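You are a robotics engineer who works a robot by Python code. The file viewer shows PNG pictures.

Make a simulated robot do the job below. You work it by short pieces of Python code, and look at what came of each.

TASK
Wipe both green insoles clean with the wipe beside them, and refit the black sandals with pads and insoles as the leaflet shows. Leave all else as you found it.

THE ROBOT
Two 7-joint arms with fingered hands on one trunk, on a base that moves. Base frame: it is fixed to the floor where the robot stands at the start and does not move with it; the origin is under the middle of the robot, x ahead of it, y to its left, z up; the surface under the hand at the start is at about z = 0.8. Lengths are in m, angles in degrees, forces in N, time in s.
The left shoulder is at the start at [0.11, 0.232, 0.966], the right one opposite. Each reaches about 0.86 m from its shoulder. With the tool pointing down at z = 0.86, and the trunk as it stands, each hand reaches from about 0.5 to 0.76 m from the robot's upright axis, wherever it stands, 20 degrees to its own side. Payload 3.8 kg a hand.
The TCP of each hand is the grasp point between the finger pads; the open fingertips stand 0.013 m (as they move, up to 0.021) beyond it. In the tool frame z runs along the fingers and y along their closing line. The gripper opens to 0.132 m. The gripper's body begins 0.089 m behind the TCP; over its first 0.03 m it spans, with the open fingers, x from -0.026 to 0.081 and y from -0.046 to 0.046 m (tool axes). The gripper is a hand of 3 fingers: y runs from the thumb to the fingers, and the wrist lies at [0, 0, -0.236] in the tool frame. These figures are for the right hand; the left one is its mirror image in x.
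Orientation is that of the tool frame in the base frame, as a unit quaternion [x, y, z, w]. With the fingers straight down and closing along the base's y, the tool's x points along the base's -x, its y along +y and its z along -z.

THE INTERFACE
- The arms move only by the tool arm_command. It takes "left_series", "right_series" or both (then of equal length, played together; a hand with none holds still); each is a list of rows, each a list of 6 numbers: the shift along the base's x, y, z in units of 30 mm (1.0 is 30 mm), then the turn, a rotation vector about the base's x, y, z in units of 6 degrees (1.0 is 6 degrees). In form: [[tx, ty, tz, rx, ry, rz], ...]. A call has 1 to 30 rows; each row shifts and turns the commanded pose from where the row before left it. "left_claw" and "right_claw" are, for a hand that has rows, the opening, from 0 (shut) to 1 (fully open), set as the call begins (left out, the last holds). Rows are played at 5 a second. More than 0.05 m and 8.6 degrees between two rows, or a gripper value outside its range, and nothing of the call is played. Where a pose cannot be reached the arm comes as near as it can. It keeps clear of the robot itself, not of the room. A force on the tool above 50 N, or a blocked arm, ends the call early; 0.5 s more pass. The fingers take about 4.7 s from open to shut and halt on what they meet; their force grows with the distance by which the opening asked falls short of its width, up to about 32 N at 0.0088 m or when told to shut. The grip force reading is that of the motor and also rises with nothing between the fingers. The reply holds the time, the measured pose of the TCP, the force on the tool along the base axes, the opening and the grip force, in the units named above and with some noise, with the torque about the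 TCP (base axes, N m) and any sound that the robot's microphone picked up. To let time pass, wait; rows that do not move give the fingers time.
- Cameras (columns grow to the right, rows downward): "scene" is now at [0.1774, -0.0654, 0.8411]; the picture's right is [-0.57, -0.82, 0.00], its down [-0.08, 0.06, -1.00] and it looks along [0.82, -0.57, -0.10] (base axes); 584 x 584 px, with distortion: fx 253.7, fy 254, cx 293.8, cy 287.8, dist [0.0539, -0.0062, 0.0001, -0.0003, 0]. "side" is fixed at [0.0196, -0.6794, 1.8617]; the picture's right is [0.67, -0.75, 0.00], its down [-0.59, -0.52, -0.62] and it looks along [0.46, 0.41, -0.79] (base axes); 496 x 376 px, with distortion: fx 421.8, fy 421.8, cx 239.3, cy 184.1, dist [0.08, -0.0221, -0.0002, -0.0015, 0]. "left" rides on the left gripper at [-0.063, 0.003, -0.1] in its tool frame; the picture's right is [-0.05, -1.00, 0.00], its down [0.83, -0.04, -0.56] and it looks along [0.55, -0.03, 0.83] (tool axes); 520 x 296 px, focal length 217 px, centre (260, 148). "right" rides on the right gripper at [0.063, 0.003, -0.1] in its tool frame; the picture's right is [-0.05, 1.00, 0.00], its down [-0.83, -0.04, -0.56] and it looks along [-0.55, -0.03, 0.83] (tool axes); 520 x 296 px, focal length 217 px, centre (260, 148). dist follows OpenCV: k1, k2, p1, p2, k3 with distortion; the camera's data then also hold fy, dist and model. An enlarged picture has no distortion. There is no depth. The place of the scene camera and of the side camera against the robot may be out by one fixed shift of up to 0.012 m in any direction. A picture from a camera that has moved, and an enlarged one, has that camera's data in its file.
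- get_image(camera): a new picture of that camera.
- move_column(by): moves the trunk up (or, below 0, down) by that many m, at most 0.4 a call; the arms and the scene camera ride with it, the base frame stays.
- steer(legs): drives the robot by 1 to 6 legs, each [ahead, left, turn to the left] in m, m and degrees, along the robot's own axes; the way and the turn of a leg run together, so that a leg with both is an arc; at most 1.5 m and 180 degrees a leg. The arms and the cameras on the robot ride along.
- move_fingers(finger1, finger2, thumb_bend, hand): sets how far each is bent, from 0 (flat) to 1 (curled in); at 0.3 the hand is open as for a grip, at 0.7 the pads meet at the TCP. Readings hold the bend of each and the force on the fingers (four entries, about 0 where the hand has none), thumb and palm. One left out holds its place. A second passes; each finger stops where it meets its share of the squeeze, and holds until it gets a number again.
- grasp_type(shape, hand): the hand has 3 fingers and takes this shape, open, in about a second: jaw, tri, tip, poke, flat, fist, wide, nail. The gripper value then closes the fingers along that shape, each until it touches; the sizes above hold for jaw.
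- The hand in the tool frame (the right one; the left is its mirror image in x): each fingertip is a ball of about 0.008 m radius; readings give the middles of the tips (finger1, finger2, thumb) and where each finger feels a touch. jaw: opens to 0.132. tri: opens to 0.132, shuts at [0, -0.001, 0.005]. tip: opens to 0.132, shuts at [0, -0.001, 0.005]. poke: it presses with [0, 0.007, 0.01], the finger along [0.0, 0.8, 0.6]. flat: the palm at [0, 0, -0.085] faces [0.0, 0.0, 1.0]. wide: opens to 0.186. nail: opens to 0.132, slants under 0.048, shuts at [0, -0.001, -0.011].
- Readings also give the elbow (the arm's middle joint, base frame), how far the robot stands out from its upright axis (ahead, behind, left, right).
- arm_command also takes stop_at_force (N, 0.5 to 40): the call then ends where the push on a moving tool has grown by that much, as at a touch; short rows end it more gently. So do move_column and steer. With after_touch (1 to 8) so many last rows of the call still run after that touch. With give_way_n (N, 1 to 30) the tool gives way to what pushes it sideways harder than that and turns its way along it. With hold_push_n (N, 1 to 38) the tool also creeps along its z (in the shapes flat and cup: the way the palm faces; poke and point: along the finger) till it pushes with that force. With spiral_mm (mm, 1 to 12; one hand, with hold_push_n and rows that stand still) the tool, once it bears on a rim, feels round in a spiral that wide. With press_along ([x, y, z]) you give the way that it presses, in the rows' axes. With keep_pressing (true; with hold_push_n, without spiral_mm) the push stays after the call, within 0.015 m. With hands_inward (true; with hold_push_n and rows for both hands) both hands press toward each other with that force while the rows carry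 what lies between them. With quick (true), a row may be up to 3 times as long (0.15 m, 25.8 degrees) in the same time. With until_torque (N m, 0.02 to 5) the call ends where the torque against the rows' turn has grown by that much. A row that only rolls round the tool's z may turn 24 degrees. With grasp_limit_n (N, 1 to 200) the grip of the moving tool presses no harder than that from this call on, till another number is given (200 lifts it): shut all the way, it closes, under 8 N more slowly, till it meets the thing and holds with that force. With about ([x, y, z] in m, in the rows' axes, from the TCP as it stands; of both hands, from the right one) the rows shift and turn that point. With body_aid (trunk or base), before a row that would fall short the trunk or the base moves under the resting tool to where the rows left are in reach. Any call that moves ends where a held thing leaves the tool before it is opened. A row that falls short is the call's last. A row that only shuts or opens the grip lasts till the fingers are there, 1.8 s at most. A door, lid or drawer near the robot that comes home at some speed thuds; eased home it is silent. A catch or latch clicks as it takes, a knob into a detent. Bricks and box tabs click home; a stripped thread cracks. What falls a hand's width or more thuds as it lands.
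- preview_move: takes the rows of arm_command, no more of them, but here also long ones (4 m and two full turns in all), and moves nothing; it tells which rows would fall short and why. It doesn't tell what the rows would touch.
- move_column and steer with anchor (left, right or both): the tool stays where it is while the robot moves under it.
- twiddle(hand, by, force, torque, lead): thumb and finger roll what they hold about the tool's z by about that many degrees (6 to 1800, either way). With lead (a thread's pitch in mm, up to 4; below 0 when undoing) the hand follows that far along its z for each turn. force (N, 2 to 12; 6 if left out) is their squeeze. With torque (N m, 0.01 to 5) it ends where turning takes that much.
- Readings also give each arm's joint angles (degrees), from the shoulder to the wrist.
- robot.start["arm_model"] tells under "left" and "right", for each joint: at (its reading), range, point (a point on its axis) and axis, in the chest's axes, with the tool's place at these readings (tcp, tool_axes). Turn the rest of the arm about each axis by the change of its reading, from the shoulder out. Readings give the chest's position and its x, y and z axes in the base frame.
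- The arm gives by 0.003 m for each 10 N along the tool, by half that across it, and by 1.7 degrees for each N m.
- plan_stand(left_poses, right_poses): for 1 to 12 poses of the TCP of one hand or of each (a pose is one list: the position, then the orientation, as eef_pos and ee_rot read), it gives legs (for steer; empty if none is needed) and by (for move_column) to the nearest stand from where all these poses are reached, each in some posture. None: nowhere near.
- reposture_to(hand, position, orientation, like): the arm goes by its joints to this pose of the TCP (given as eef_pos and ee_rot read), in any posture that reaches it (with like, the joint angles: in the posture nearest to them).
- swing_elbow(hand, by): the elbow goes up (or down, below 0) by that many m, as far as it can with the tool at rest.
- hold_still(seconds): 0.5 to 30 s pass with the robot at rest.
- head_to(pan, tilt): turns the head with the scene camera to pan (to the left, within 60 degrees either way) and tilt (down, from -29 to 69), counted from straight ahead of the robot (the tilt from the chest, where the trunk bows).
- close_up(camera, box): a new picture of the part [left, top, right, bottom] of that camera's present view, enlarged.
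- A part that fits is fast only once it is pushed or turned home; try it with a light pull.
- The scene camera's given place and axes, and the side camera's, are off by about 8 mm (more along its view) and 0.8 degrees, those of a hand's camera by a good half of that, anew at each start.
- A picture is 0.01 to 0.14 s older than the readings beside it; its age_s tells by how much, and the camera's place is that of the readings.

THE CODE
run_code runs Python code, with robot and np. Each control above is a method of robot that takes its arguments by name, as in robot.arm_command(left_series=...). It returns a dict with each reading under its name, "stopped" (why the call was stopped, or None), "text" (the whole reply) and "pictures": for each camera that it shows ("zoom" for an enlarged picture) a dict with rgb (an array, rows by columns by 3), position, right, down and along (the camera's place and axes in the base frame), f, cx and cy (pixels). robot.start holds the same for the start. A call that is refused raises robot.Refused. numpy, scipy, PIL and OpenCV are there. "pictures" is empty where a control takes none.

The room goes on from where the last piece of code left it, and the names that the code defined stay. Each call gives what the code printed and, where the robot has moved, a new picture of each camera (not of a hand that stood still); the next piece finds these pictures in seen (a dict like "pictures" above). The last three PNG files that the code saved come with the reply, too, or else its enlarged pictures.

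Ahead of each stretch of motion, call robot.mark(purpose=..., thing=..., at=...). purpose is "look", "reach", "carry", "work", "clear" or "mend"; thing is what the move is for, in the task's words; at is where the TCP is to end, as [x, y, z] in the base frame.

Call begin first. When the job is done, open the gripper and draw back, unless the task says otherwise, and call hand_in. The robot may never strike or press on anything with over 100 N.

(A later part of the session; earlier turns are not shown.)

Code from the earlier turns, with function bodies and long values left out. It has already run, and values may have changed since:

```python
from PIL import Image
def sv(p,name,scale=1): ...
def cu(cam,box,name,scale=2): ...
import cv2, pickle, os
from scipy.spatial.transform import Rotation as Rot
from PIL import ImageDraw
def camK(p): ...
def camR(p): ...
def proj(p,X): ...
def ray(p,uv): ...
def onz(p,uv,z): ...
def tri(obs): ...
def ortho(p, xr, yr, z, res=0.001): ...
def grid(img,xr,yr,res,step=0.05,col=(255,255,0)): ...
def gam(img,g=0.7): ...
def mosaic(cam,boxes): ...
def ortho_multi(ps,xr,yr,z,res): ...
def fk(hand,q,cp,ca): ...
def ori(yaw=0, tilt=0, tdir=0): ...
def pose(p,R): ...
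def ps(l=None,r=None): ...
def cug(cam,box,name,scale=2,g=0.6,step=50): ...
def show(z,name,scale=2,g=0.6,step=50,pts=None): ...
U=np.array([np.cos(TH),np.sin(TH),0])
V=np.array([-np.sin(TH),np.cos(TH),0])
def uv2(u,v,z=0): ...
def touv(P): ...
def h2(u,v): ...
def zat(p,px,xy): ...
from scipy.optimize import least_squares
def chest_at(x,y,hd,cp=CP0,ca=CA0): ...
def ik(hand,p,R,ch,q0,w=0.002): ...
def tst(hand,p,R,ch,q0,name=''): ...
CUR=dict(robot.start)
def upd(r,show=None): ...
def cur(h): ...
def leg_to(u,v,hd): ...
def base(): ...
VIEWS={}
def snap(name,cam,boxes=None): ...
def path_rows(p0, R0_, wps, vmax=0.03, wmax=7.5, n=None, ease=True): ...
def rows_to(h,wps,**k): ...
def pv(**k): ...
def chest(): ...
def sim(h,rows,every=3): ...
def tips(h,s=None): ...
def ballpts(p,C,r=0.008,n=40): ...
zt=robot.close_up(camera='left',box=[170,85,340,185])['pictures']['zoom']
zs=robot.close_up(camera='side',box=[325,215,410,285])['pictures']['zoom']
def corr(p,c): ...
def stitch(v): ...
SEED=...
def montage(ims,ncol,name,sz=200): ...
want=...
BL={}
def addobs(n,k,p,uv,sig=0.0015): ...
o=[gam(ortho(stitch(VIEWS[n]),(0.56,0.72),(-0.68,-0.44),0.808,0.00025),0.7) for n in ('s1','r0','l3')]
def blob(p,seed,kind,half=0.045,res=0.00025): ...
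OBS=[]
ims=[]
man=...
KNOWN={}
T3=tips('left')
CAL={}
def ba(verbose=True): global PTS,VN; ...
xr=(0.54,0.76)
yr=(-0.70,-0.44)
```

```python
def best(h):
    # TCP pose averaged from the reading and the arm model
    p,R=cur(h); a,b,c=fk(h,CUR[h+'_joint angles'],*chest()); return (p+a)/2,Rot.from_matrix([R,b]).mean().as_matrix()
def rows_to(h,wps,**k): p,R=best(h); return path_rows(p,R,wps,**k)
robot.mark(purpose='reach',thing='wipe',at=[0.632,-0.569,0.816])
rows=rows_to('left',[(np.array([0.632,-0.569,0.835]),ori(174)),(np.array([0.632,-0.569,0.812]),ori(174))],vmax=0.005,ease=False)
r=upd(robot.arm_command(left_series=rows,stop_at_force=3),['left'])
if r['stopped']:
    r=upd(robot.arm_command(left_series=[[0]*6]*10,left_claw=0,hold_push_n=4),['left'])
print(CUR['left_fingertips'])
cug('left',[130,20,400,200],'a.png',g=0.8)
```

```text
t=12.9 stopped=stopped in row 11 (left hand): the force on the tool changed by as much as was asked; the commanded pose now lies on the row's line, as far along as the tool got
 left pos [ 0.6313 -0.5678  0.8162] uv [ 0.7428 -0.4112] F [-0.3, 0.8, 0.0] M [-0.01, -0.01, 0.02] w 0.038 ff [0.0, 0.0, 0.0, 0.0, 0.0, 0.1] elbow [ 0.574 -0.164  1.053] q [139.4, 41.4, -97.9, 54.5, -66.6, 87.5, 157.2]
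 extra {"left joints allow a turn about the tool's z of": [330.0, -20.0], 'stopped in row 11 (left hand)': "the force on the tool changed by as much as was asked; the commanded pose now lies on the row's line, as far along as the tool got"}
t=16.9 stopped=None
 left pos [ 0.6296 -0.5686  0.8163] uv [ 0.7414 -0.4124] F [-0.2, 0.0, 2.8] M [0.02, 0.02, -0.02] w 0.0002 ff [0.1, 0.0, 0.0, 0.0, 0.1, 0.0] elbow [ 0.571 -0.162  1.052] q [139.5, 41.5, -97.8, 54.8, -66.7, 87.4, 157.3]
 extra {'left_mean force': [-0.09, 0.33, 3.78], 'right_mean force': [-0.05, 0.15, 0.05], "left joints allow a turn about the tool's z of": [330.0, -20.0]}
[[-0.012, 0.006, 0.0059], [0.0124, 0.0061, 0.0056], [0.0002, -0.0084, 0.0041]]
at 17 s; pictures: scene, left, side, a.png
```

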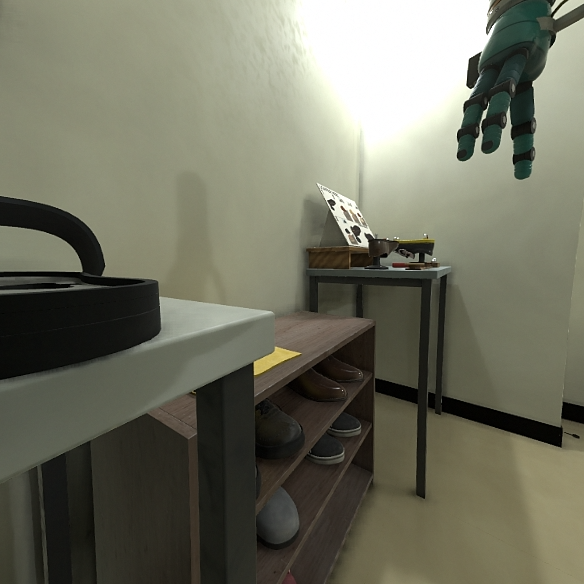

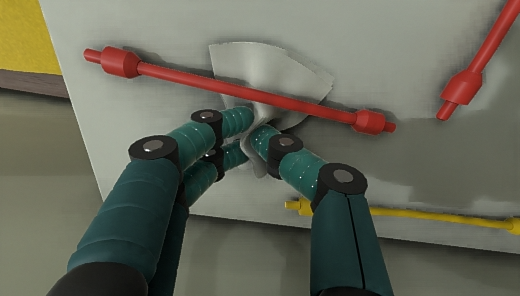

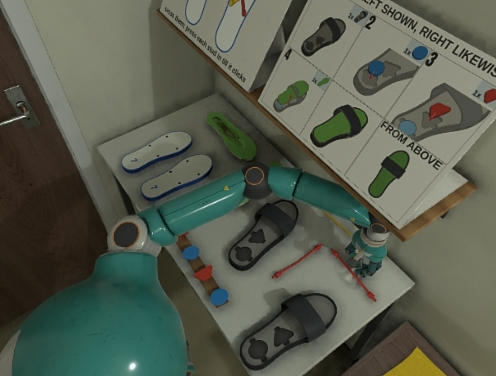

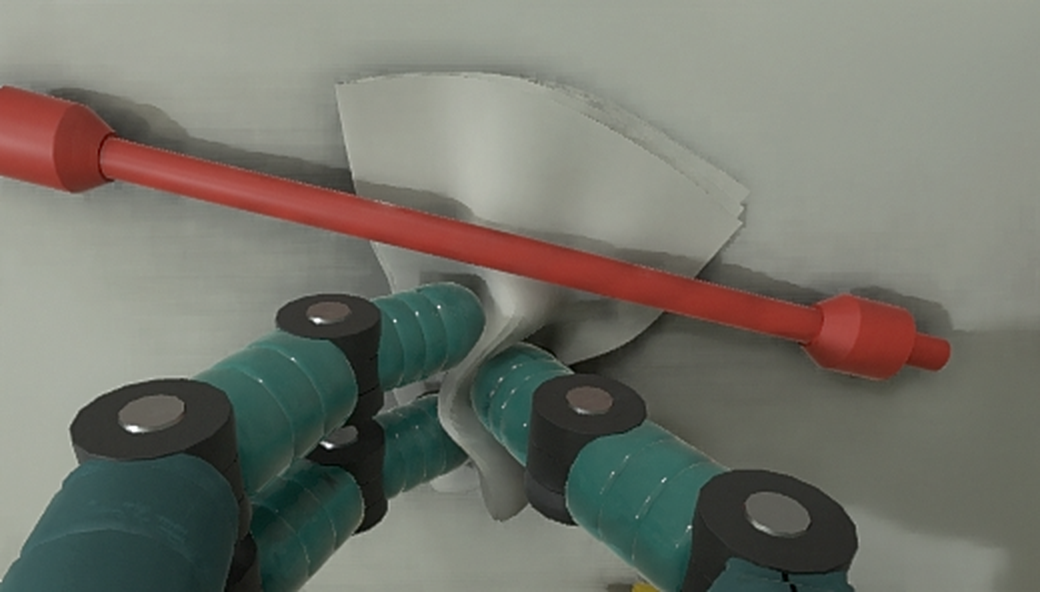

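```python
print('\n'.join(l for l in r['text'].split('\n') if not l.startswith('right')))
cug('side',[325,225,410,305],'a.png')
```

```text
time: 16.9
left_eef_pos: [0.6296, -0.5686, 0.8163]
left_ee_rot: [0.999, -0.054, -0.001, 0.004]
left_force: [-0.2, 0.0, 2.8]
left_mean force: [-0.09, 0.33, 3.78]
left_moment: [0.02, 0.02, -0.02]
left_gripper_width: 0.0002
left_finger_force: 32.5
left_shape: jaw
left_bend: [0.71, 0.71, 0.7]
left_finger forces: [0.1, 0.0, 0.0, 0.0, 0.1, 0.0]
left_fingertips: [[-0.012, 0.006, 0.0059], [0.0124, 0.0061, 0.0056], [0.0002, -0.0084, 0.0041]]
left_joint angles: [139.5, 41.5, -97.8, 54.8, -66.7, 87.4, 157.3]
left_elbow: [0.52, -0.2863, 1.0522]
left joints allow a turn about the tool's z of: [330.0, -20.0]
trunk travel left (down, up): [-0.25, 0.231]
robot x, y, heading: [0.0248, -0.2836, -32.9]
stands out: [0.715, 0.298, 0.343, 0.62]
chest position: [0.0768, -0.3172, 0.9563]
chest axes: [[0.6845, -0.4447, -0.5776], [0.5449, 0.8385, 0.0], [0.4844, -0.3148, 0.8163]]
head pan, tilt: [-34.9, 5.6]
at 17 s; pictures: a.png
```

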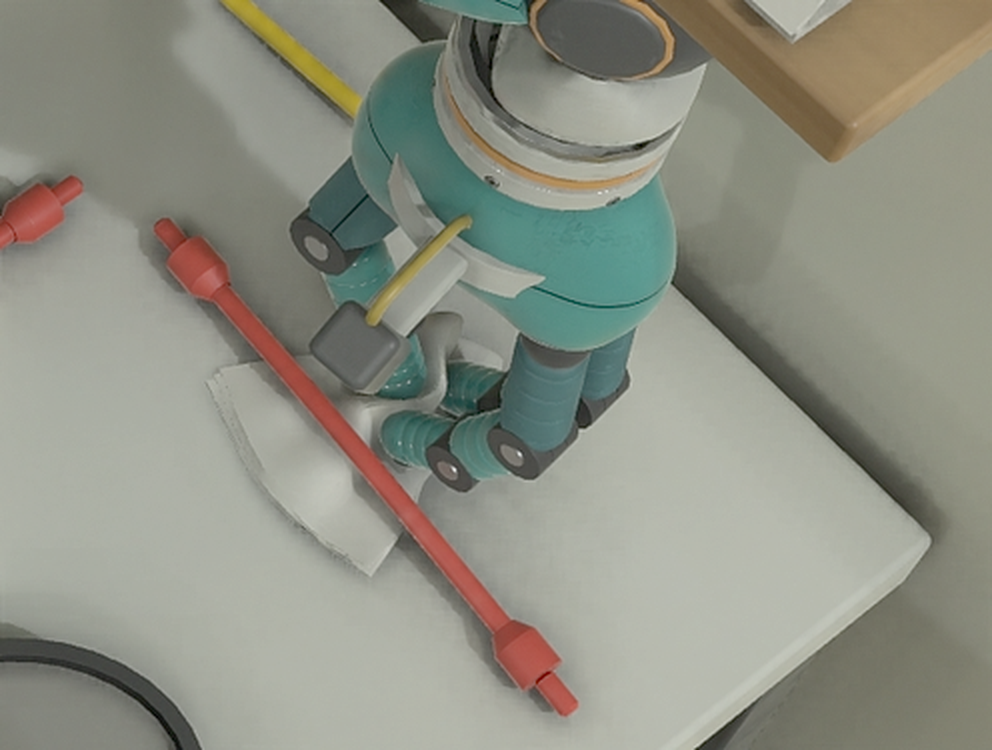

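```python
robot.mark(purpose='carry',thing='wipe',at=[0.664,-0.582,0.872])
rows=rows_to('left',[(np.array([0.634,-0.570,0.821]),ori(174)),(np.array([0.661,-0.581,0.825]),ori(174)),(np.array([0.665,-0.582,0.84]),ori(174)),(np.array([0.664,-0.582,0.872]),ori(174))],vmax=0.007)
pv(left=rows)
r=upd(robot.arm_command(left_series=rows),['left'])
cug('side',[315,215,410,310],'a.png')
```

```text
every row is in reach
left fingertips at the last pose, as now bent (base frame): [[0.652, -0.586, 0.863], [0.676, -0.589, 0.863], [0.666, -0.573, 0.865]]
t=19.9 stopped=None
 left pos [ 0.6645 -0.5805  0.8696] uv [ 0.7781 -0.4161] F [-0.5, 0.5, -0.8] M [-0.04, -0.02, 0.02] w 0.0002 ff [0.0, 0.1, 0.0, 0.0, 0.1, 0.0] elbow [ 0.546 -0.236  1.048] q [141.1, 27.5, -97.4, 20.4, -66.9, 99.1, 140.0]
 extra {"left joints allow a turn about the tool's z of": [310.0, -40.0]}
at 20 s; pictures: scene, left, side, a.png
```

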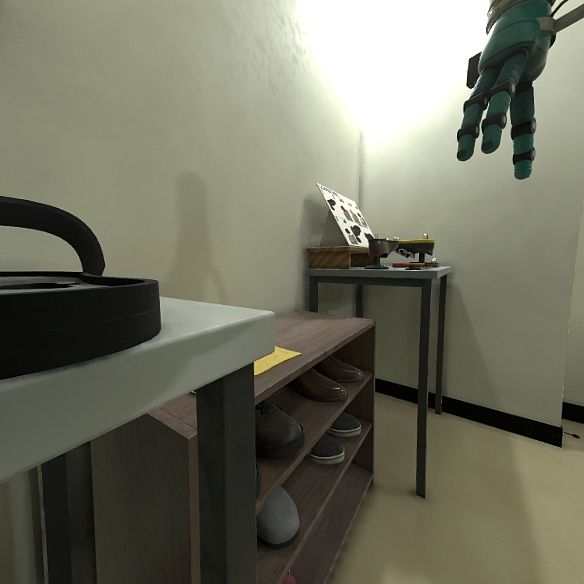

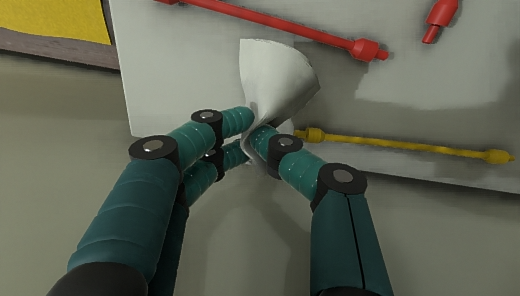

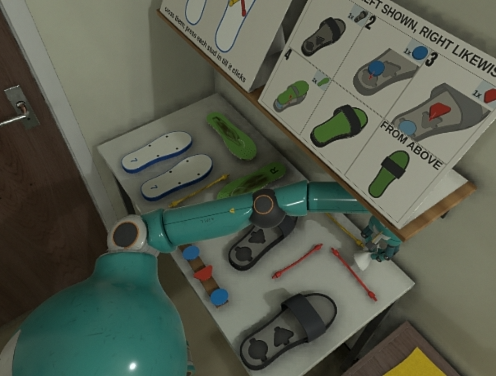

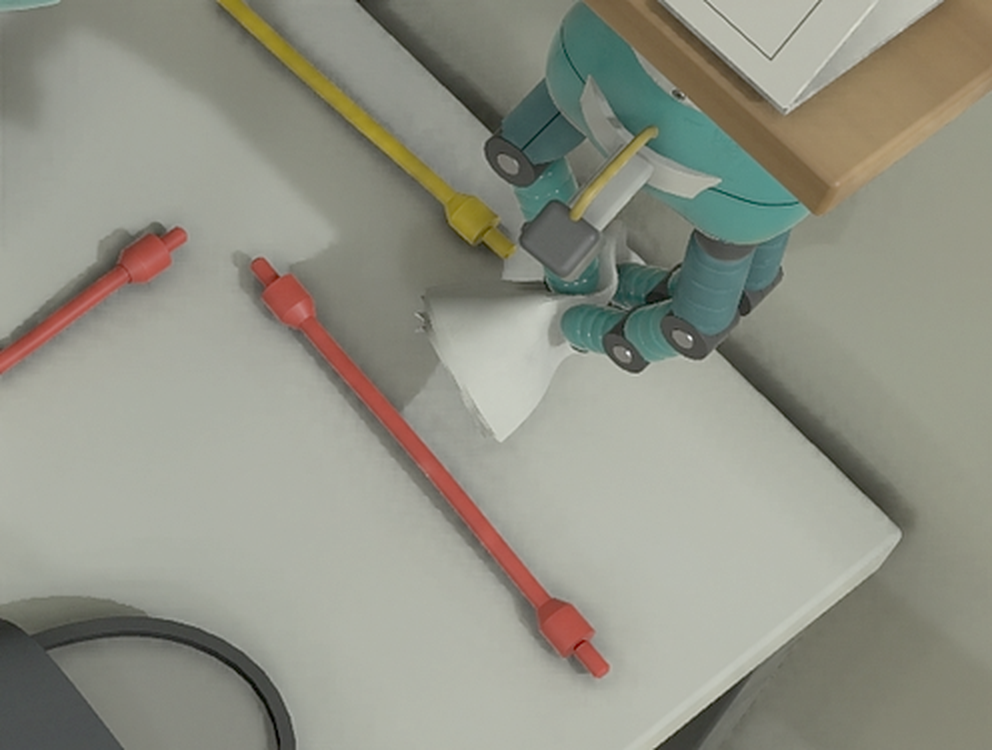

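```python
def orthouv(p,ur,vr,z,res=0.0005):
    us=np.arange(ur[1],ur[0],-res); vs=np.arange(vr[1],vr[0],-res); Ug,Vg=np.meshgrid(us,vs,indexing='ij')
    P=Ug.reshape(-1,1)*U+Vg.reshape(-1,1)*V+np.array([0,0,z]); uv=proj(p,P).astype(np.float32); uv[((P-p['position'])@p['along'])<=0]=-10
    return cv2.remap(p['rgb'],uv[:,0].reshape(Ug.shape),uv[:,1].reshape(Ug.shape),cv2.INTER_CUBIC)
def zoom_at(cam,P,rad):
    # calibrated close-up around world point(s) P
    full=robot.get_image(camera=cam)['pictures'][cam]; c=CAL.get(cam,np.zeros(6)); P=np.atleast_2d(P)
    Q=np.vstack([P+np.array(d)*rad for d in [(1,0,0),(-1,0,0),(0,1,0),(0,-1,0),(.7,.7,0),(-.7,.7,0),(.7,-.7,0),(-.7,-.7,0)]]); uv=proj(corr(full,c),Q); H,W=full['rgb'].shape[:2]
    box=[int(max(0,uv[:,0].min())),int(max(0,uv[:,1].min())),int(min(W,uv[:,0].max()+1)),int(min(H,uv[:,1].max()+1))]
    if box[3]-box[1]<20: box[1]=max(0,box[1]-10); box[3]=min(H,box[3]+10)
    return corr(robot.close_up(camera=cam,box=box)['pictures']['zoom'],c)
ur=(0.5,0.87);vr=(-0.12,0.40)
s0c=corr(stitch(VIEWS['s0']),CAL['side'])
grid(gam(orthouv(s0c,ur,vr,0.817,0.0004),0.7),ur,vr,0.0004,0.02).save('a.png')
```

```text
at 20 s; pictures: a.png
```

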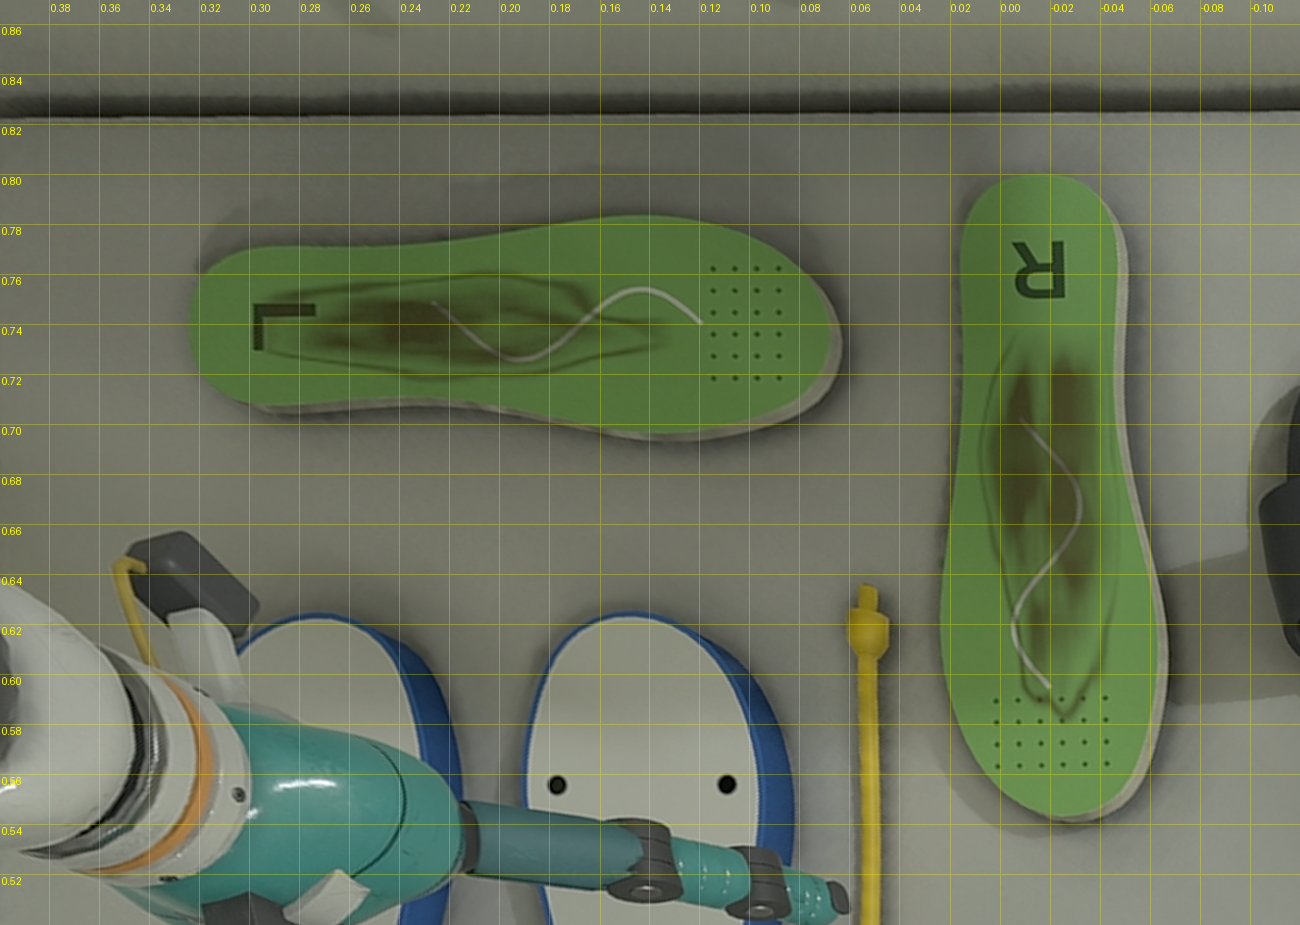

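```python
tgt=uv2(0.739,0.21,0.875)
robot.mark(purpose='carry',thing='wipe',at=list(map(float,uv2(0.739,0.21,0.833))))
r=upd(robot.arm_command(left_series=rows_to('left',[(uv2(0.735,-0.385,0.888),ori(160))])),['left'])
r=upd(robot.steer(legs=[leg_to(0.08,-0.02,-13)]),['left','right']); print(base())
snap('l4','left')
ur=(0.5,0.87);vr=(-0.12,0.40)
grid(gam(orthouv(corr(stitch(VIEWS['l4']),CAL['left']),ur,vr,0.817,0.0004),0.7),ur,vr,0.0004,0.02).save('a.png')
rows=rows_to('left',[(tgt,ori(167)),(uv2(0.739,0.30,0.833),ori(167))]); pv(left=rows); sim('left',rows)
```

```text
t=21.0 stopped=None
 left pos [ 0.631  -0.5422  0.8891] uv [ 0.7368 -0.3864] F [0.2, -0.1, 0.4] M [-0.02, -0.02, 0.02] w 0.0002 ff [0.0, 0.0, 0.0, 0.0, 0.0, 0.0] elbow [ 0.564 -0.141  1.085] q [145.0, 46.2, -95.2, 57.2, -66.5, 94.8, 143.3]
 extra {"left joints allow a turn about the tool's z of": [310.0, -30.0]}
t=24.3 stopped=None
 left pos [ 0.7323 -0.071   0.8876] uv [0.7295 0.0956] F [0.3, -0.3, -0.5] M [-0.02, 0.0, 0.04] w 0.0002 ff [0.1, 0.1, 0.0, 0.1, 0.0, 0.0] elbow [0.487 0.266 1.084] q [144.8, 46.0, -95.0, 56.4, -66.1, 95.1, 142.9]
 right pos [ 0.2805 -0.5743  0.9561] uv [ 0.4025 -0.4965] F [-0.2, 0.6, 0.2] M [-0.05, -0.01, 0.0] w 0.1319 ff [0.0, 0.1, 0.0, 0.0, 0.0, 0.0] elbow [ 0.146 -0.568  1.057] q [-56.1, 92.5, 121.1, 106.5, -65.1, 115.1, 111.2]
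(array([ 0.0819, -0.0163]), -13.2)
every row is in reach
left fingertips at the last pose, as now bent (base frame): [[0.774, 0.124, 0.827], [0.798, 0.119, 0.827], [0.789, 0.135, 0.829]]
0 [0.731 0.11  0.886] [144.  48. -95.  58. -67.  95. 140.] err 0.0000 elbow [0.485 0.278 1.085] wrist [0.731 0.111 1.122]
3 [0.737 0.19  0.877] [142.  57. -95.  60. -69.  95. 125.] err 0.0000 elbow [0.473 0.326 1.077] wrist [0.737 0.19  1.113]
6 [0.739 0.265 0.849] [139.  64. -96.  62. -71.  93. 116.] err 0.0000 elbow [0.459 0.368 1.062] wrist [0.739 0.265 1.086]
8 [0.739 0.3   0.833] [136.  67. -97.  61. -71.  91. 112.] err 0.0000 elbow [0.452 0.384 1.054] wrist [0.739 0.3   1.069]
at 24 s; pictures: scene, right, left, side, a.png
```

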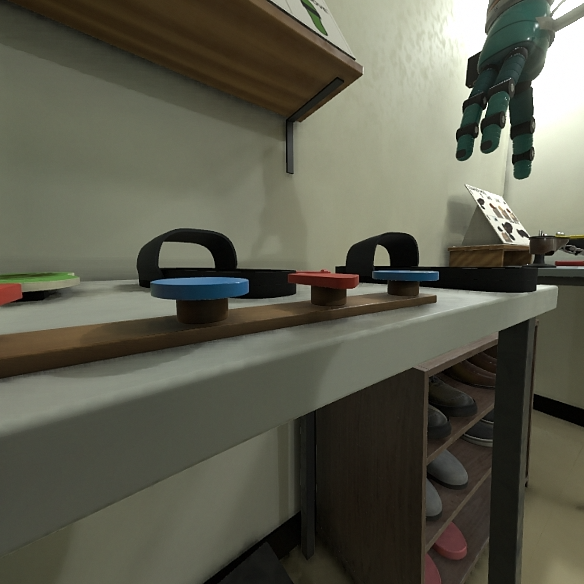

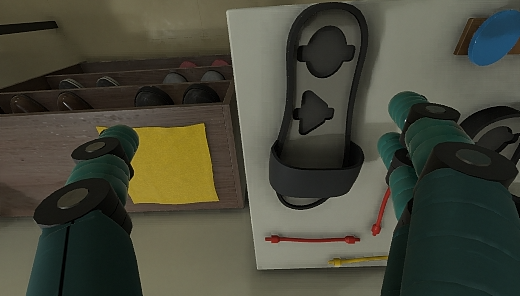

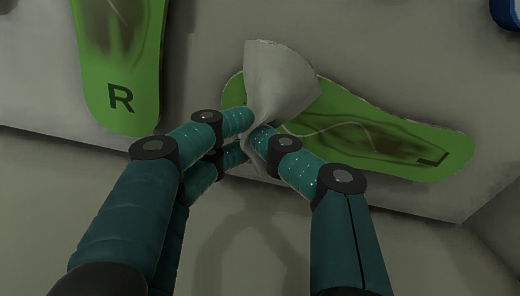

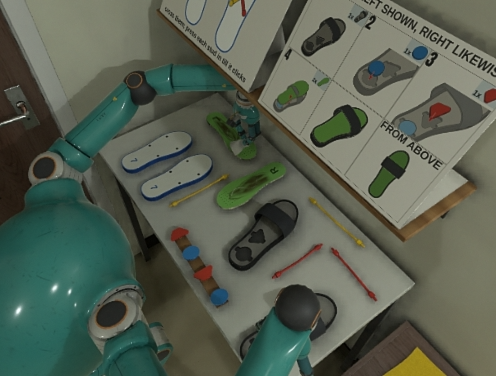

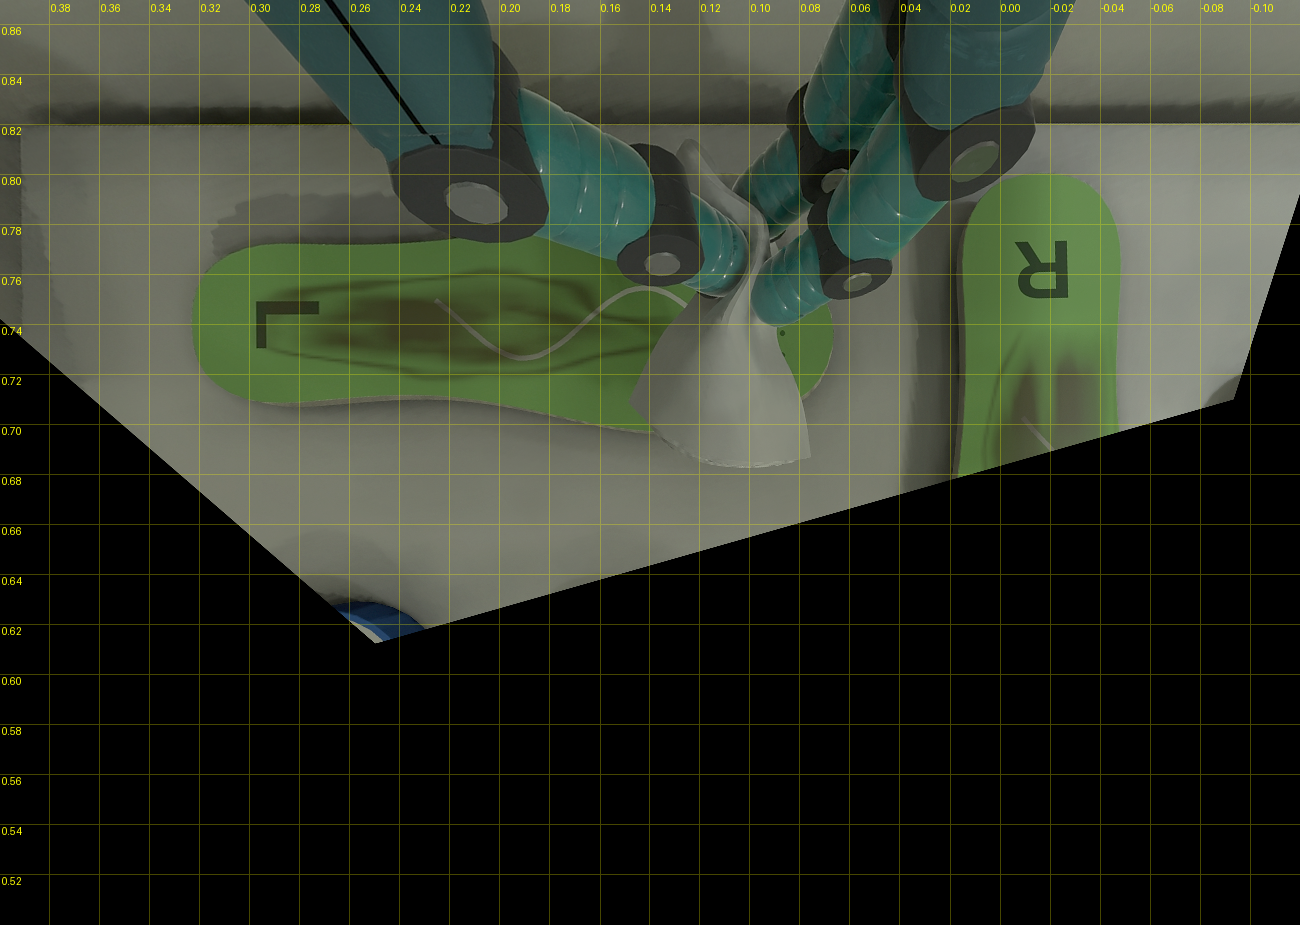

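```python
zw=cug('side',[100,200,190,290],'a.png')
zw2=cug('left',[400,150,520,296],'b.png',g=0.5)
zw3=cug('side',[150,20,260,120],'c.png')
```

```text
at 24 s; pictures: a.png, b.png, c.png
```

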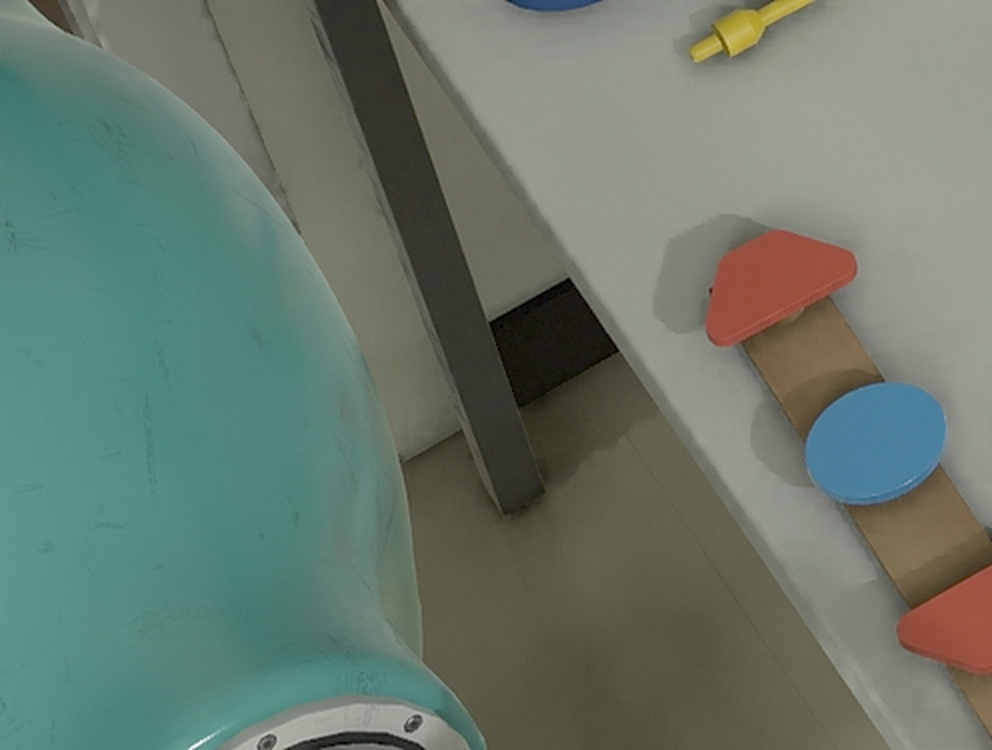

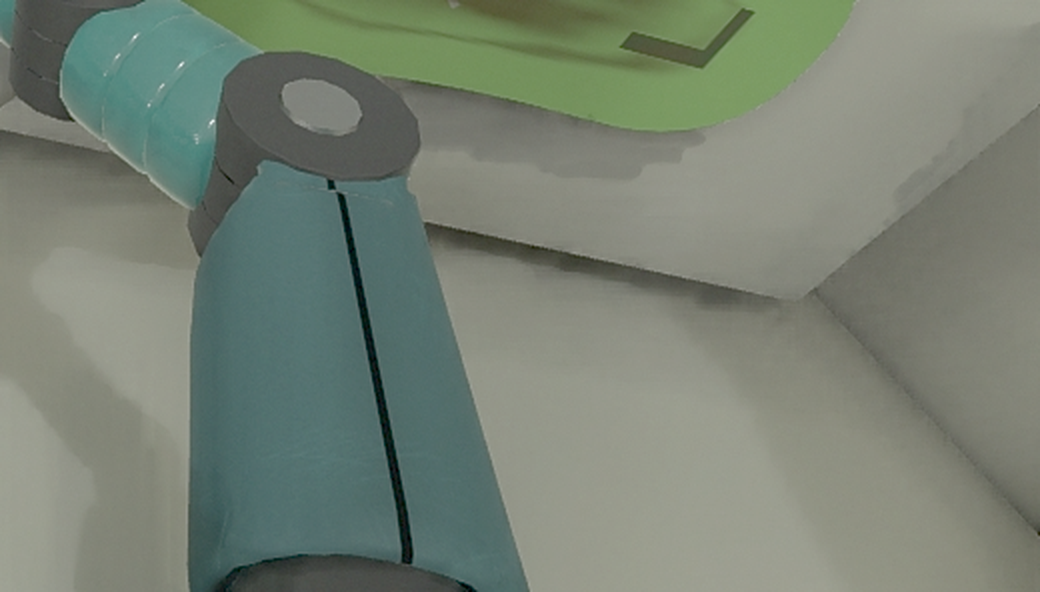

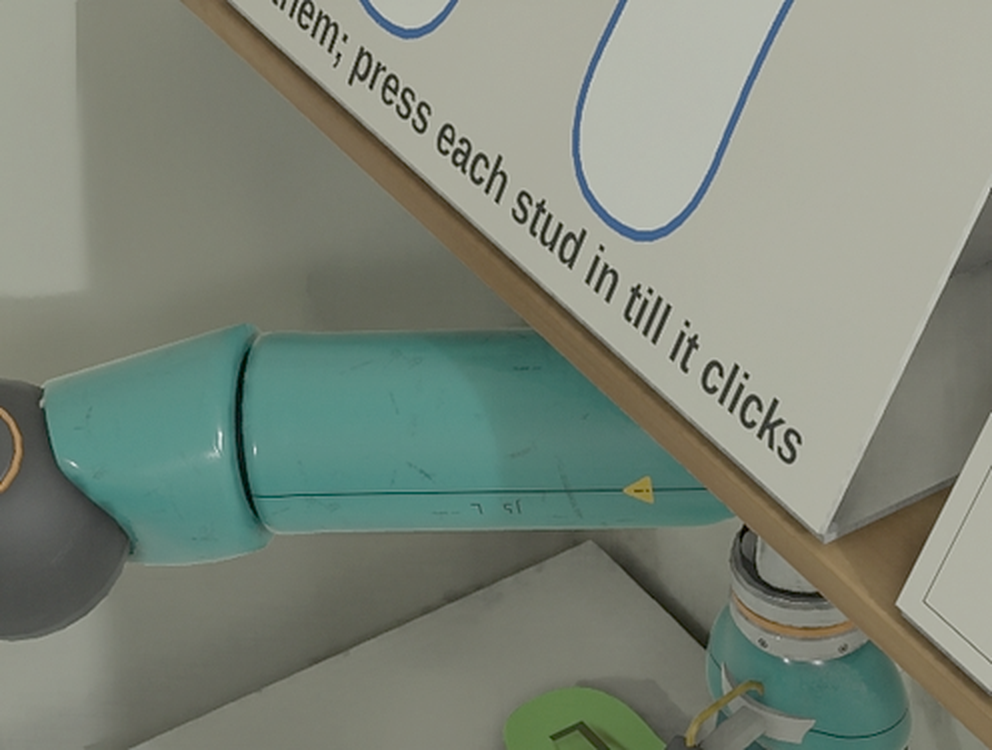

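```python
p=corr(zw,CAL['side']); print(touv(onz(p,[h2(402,462),h2(460,432),h2(525,405),h2(618,352),h2(505,513),h2(543,492)],0)))
p=corr(zw2,CAL['left']); print('table corner',touv(onz(p,[h2(802,300)],0.80)))
D=ray(p,[h2(820,293),h2(1035,525)]); o=p['position']
for vv in (0.45,0.47,0.49): print(touv(o+D*((vv-o@V)/(D@V))[:,None]))
p=corr(zw3,CAL['side']); print('table corner',touv(onz(p,[h2(590,540)],0.80)))
print('shelf edge', touv(onz(p,[h2(180,0),h2(990,690)],1.20)))
```

```text
[[ 0.3286  0.4556  0.    ]
 [ 0.3656  0.4539  0.    ]
 [ 0.4055  0.448   0.    ]
 [ 0.4681  0.4482 -0.    ]
 [ 0.3628  0.3911  0.    ]
 [ 0.3872  0.3905  0.    ]]
table corner [[0.8333 0.4223 0.8   ]]
[[0.8403 0.45   0.7858]
 [0.8408 0.45   0.8664]]
[[0.85   0.47   0.7743]
 [0.8505 0.47   0.8593]]
[[0.8596 0.49   0.7628]
 [0.8601 0.49   0.8522]]
table corner [[0.8328 0.4218 0.8   ]]
shelf edge [[ 0.626   0.3528  1.2   ]
 [ 0.644  -0.1126  1.2   ]]
at 24 s; pictures: none, as the robot has not moved
```

```python
def L_(a): return list(map(float,a))
robot.mark(purpose='carry',thing='wipe',at=L_(uv2(0.739,0.135,0.834)))
r=upd(robot.arm_command(left_series=rows_to('left',[(uv2(0.737,0.128,0.872),ori(169)),(uv2(0.739,0.135,0.845),ori(167))],vmax=0.015)),['left'])
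r=upd(robot.arm_command(left_series=rows_to('left',[(uv2(0.739,0.135,0.830),ori(167))],vmax=0.003,ease=False),stop_at_force=3),['left'])
robot.mark(purpose='work',thing='green insole L',at=L_(uv2(0.739,0.29,0.833)))
def prow(d,n): return [L_(np.r_[np.array(d)/n/0.03,0,0,0])]*n
Z6=[[0.]*6]
r=upd(robot.arm_command(left_series=Z6*2+prow(uv2(0,0.018),3),hold_push_n=5),['left'])
def lookuv(cam,ur,vr,z,name,res=0.0004,g=0.7,tag=None):
    tag=tag or 'tmp'
    if cam=='side':
        p=zoom_at('side',[uv2(u,v,z) for u in ur for v in vr],0.0)
    else:
        snap(tag,cam); p=corr(stitch(VIEWS[tag]),CAL[cam])
    grid(gam(orthouv(p,ur,vr,z,res),g),ur,vr,res,0.02).save(name); return p
lookuv('left',(0.66,0.82),(0.04,0.36),0.817,'a.png',0.0003)
lookuv('side',(0.66,0.82),(0.04,0.36),0.817,'b.png',0.0003)
```

```text
t=25.7 stopped=None
 left pos [ 0.7495 -0.0329  0.8442] uv [0.7377 0.1365] F [0.2, 0.1, -0.3] M [-0.03, 0.01, 0.03] w 0.0002 ff [0.1, 0.1, 0.0, 0.1, 0.0, 0.0] elbow [0.489 0.3   1.065] q [140.0, 51.0, -94.8, 60.7, -69.2, 91.3, 128.4]
 extra {"left joints allow a turn about the tool's z of": [300.0, -40.0]}
t=27.4 stopped=stopped in row 5 (left hand): the force on the tool changed by as much as was asked; the commanded pose now lies on the row's line, as far along as the tool got
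 left pos [ 0.7487 -0.0346  0.8343] uv [0.7373 0.1347] F [0.5, 0.6, 1.4] M [-0.02, 0.01, 0.0] w 0.0002 ff [0.0, 0.1, 0.1, 0.0, 0.1, 0.0] elbow [0.488 0.298 1.06 ] q [139.1, 51.0, -94.8, 61.4, -69.7, 90.2, 128.4]
 extra {"left joints allow a turn about the tool's z of": [300.0, -40.0], 'stopped in row 5 (left hand)': "the force on the tool changed by as much as was asked; the commanded pose now lies on the row's line, as far along as the tool got"}
t=28.7 stopped=None
 left pos [ 0.7533 -0.0184  0.8327] uv [0.7381 0.1515] F [0.8, -1.5, 4.2] M [-0.02, -0.01, 0.04] w 0.0002 ff [0.0, 0.1, 0.0, 0.1, 0.1, 0.0] elbow [0.484 0.312 1.06 ] q [138.7, 53.2, -94.8, 62.6, -70.0, 90.0, 127.3]
 extra {"left joints allow a turn about the tool's z of": [300.0, -50.0]}
at 29 s; pictures: scene, left, side, a.png, b.png
```

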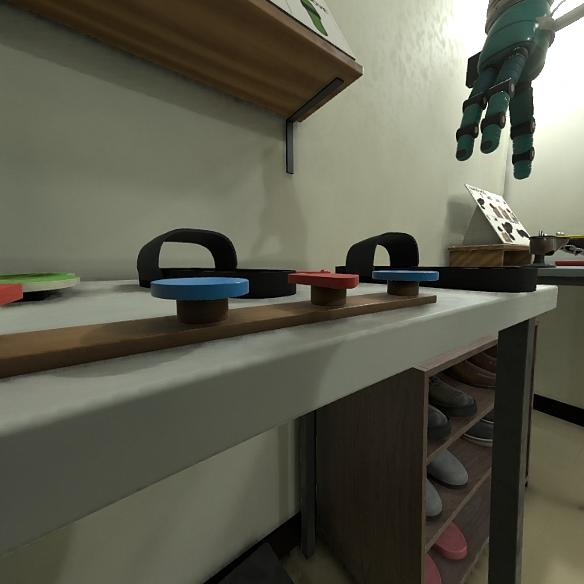

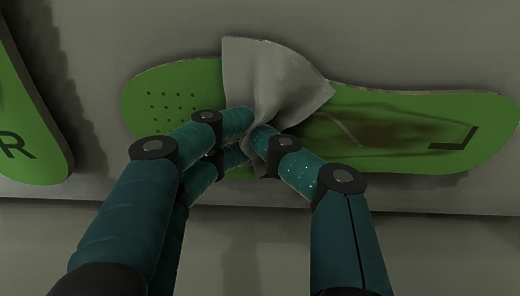

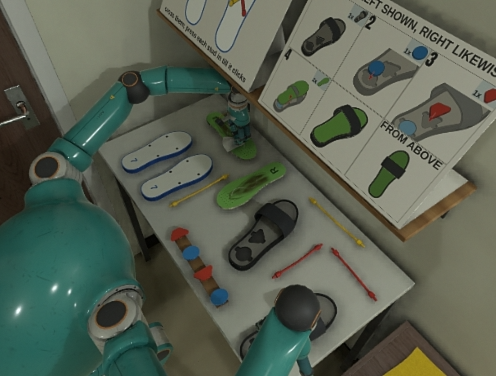

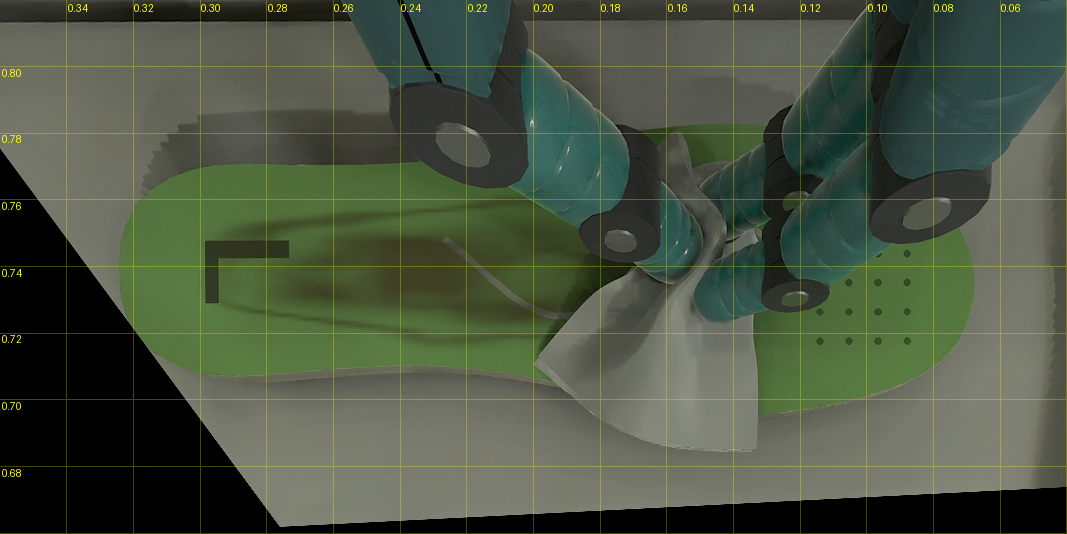

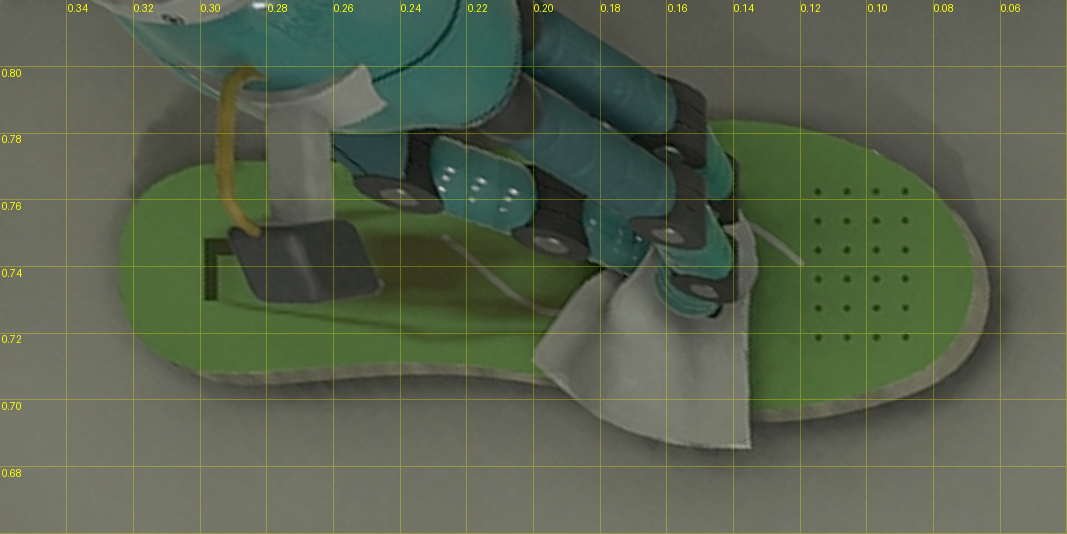

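```python
def wipe(pts,R,F=5,vmax=0.014):
    p,R_=best('left'); rows=path_rows(p,R_,[(uv2(u,v,p[2]),R) for u,v in pts],vmax=vmax); print(len(rows))
    return upd(robot.arm_command(left_series=rows,hold_push_n=F),['left'])
r=wipe([(0.739,0.288)],ori(167))
lookuv('left',(0.66,0.82),(0.04,0.36),0.817,'a.png',0.0003)
lookuv('side',(0.66,0.82),(0.04,0.36),0.817,'b.png',0.0003)
```

```text
11
t=31.4 stopped=None
 left pos [0.7845 0.1146 0.8333] uv [0.7386 0.2881] F [0.6, -0.7, 4.8] M [-0.03, 0.0, -0.01] w 0.0002 ff [0.0, 0.0, 0.1, 0.0, 0.0, 0.1] elbow [0.456 0.379 1.048] q [135.7, 66.2, -94.6, 61.2, -72.0, 92.1, 113.3]
 extra {"left joints allow a turn about the tool's z of": [280.0, -60.0]}
at 31 s; pictures: scene, left, side, a.png, b.png
```

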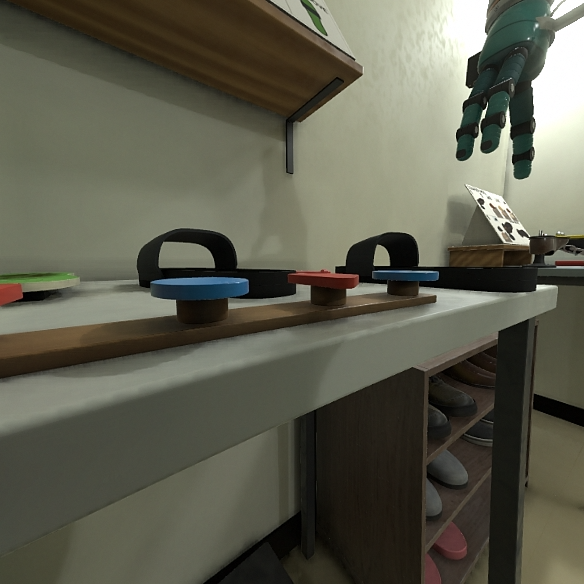

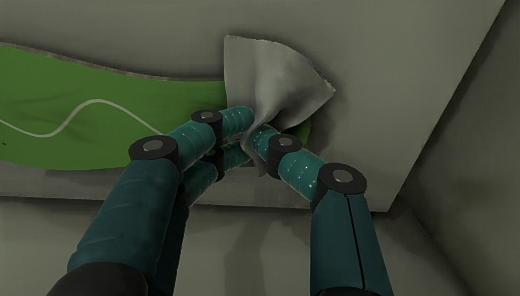

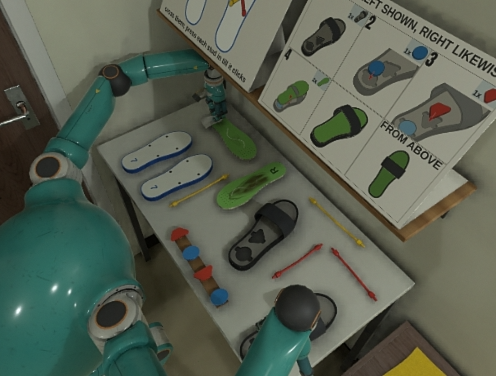

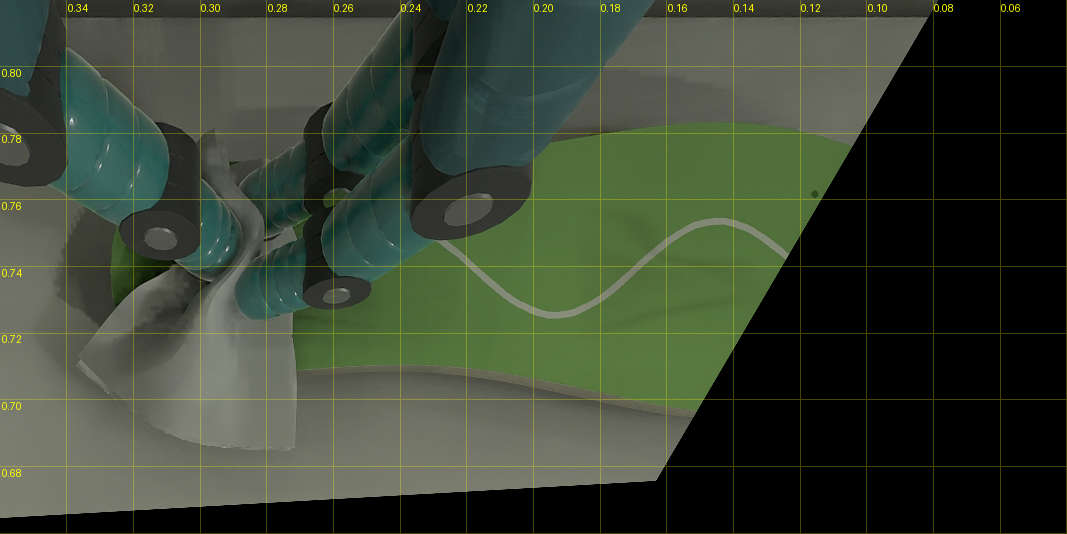

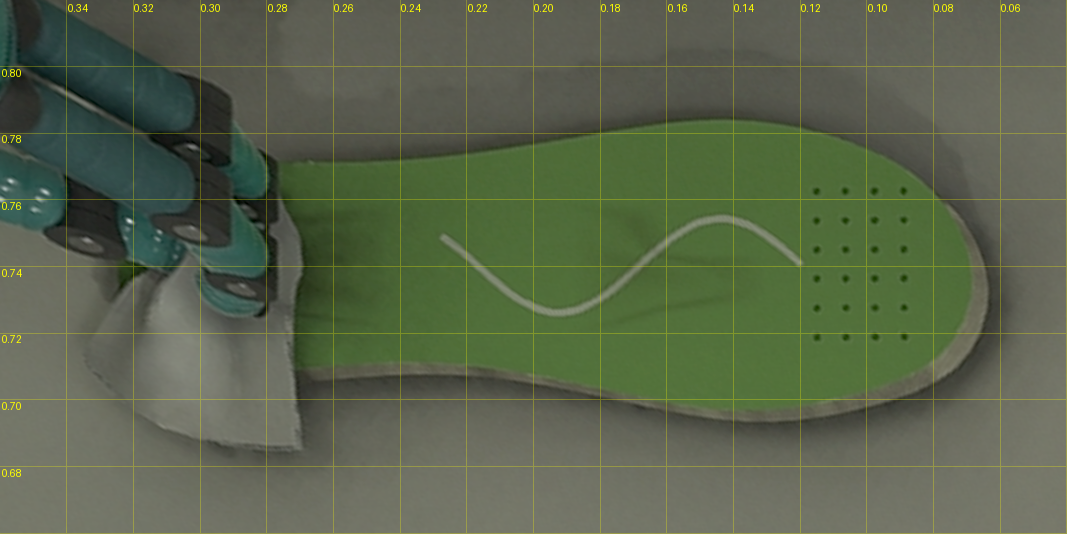

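```python
robot.mark(purpose='work',thing='green insole L',at=L_(uv2(0.739,0.105,0.833)))
r=wipe([(0.742,0.255),(0.737,0.289),(0.742,0.255),(0.738,0.289),(0.739,0.105)],ori(167),vmax=0.0115)
lookuv('left',(0.66,0.82),(0.04,0.36),0.817,'a.png',0.0003)
lookuv('side',(0.66,0.82),(0.04,0.36),0.817,'b.png',0.0003)
rows=rows_to('left',[(uv2(0.742,0.09,0.865),ori(167)),(uv2(0.755,0.0,0.865),ori(167)),(uv2(0.757,-0.017,0.843),ori(167)),(uv2(0.58,-0.02,0.833),ori(167))]); pv(left=rows); sim('left',rows)
```

```text
29
t=37.7 stopped=None
 left pos [ 0.7454 -0.061   0.8334] uv [0.74   0.1082] F [0.3, 1.9, 3.9] M [-0.01, -0.04, 0.0] w 0.0002 ff [0.0, 0.1, 0.0, 0.0, 0.0, 0.1] elbow [0.498 0.279 1.052] q [137.6, 47.2, -91.0, 59.1, -72.3, 92.1, 130.9]
 extra {"left joints allow a turn about the tool's z of": [300.0, -40.0]}
every row is in reach
left fingertips at the last pose, as now bent (base frame): [[0.547, -0.153, 0.825], [0.57, -0.159, 0.825], [0.562, -0.142, 0.827]]
0 [0.741 0.101 0.847] [139.  46. -91.  56. -72.  93. 130.] err 0.0000 elbow [0.496 0.27  1.056] wrist [0.741 0.1   1.083]
3 [0.751 0.029 0.865] [141.  31. -90.  37. -71.  97. 127.] err 0.0000 elbow [0.5   0.184 1.055] wrist [0.751 0.029 1.101]
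6 [ 0.731 -0.018  0.841] [140.  28. -90.  43. -71.  94. 135.] err 0.0000 elbow [0.5   0.17  1.047] wrist [ 0.731 -0.017  1.078]
9 [ 0.648 -0.019  0.837] [142.  41. -89.  76. -70.  89. 155.] err 0.0000 elbow [0.496 0.239 1.07 ] wrist [ 0.648 -0.019  1.073]
12 [ 0.581 -0.02   0.833] [144.  46. -89.  94. -69.  85. 167.] err 0.0000 elbow [0.488 0.264 1.082] wrist [ 0.58  -0.02   1.069]
at 38 s; pictures: scene, left, side, a.png, b.png
```

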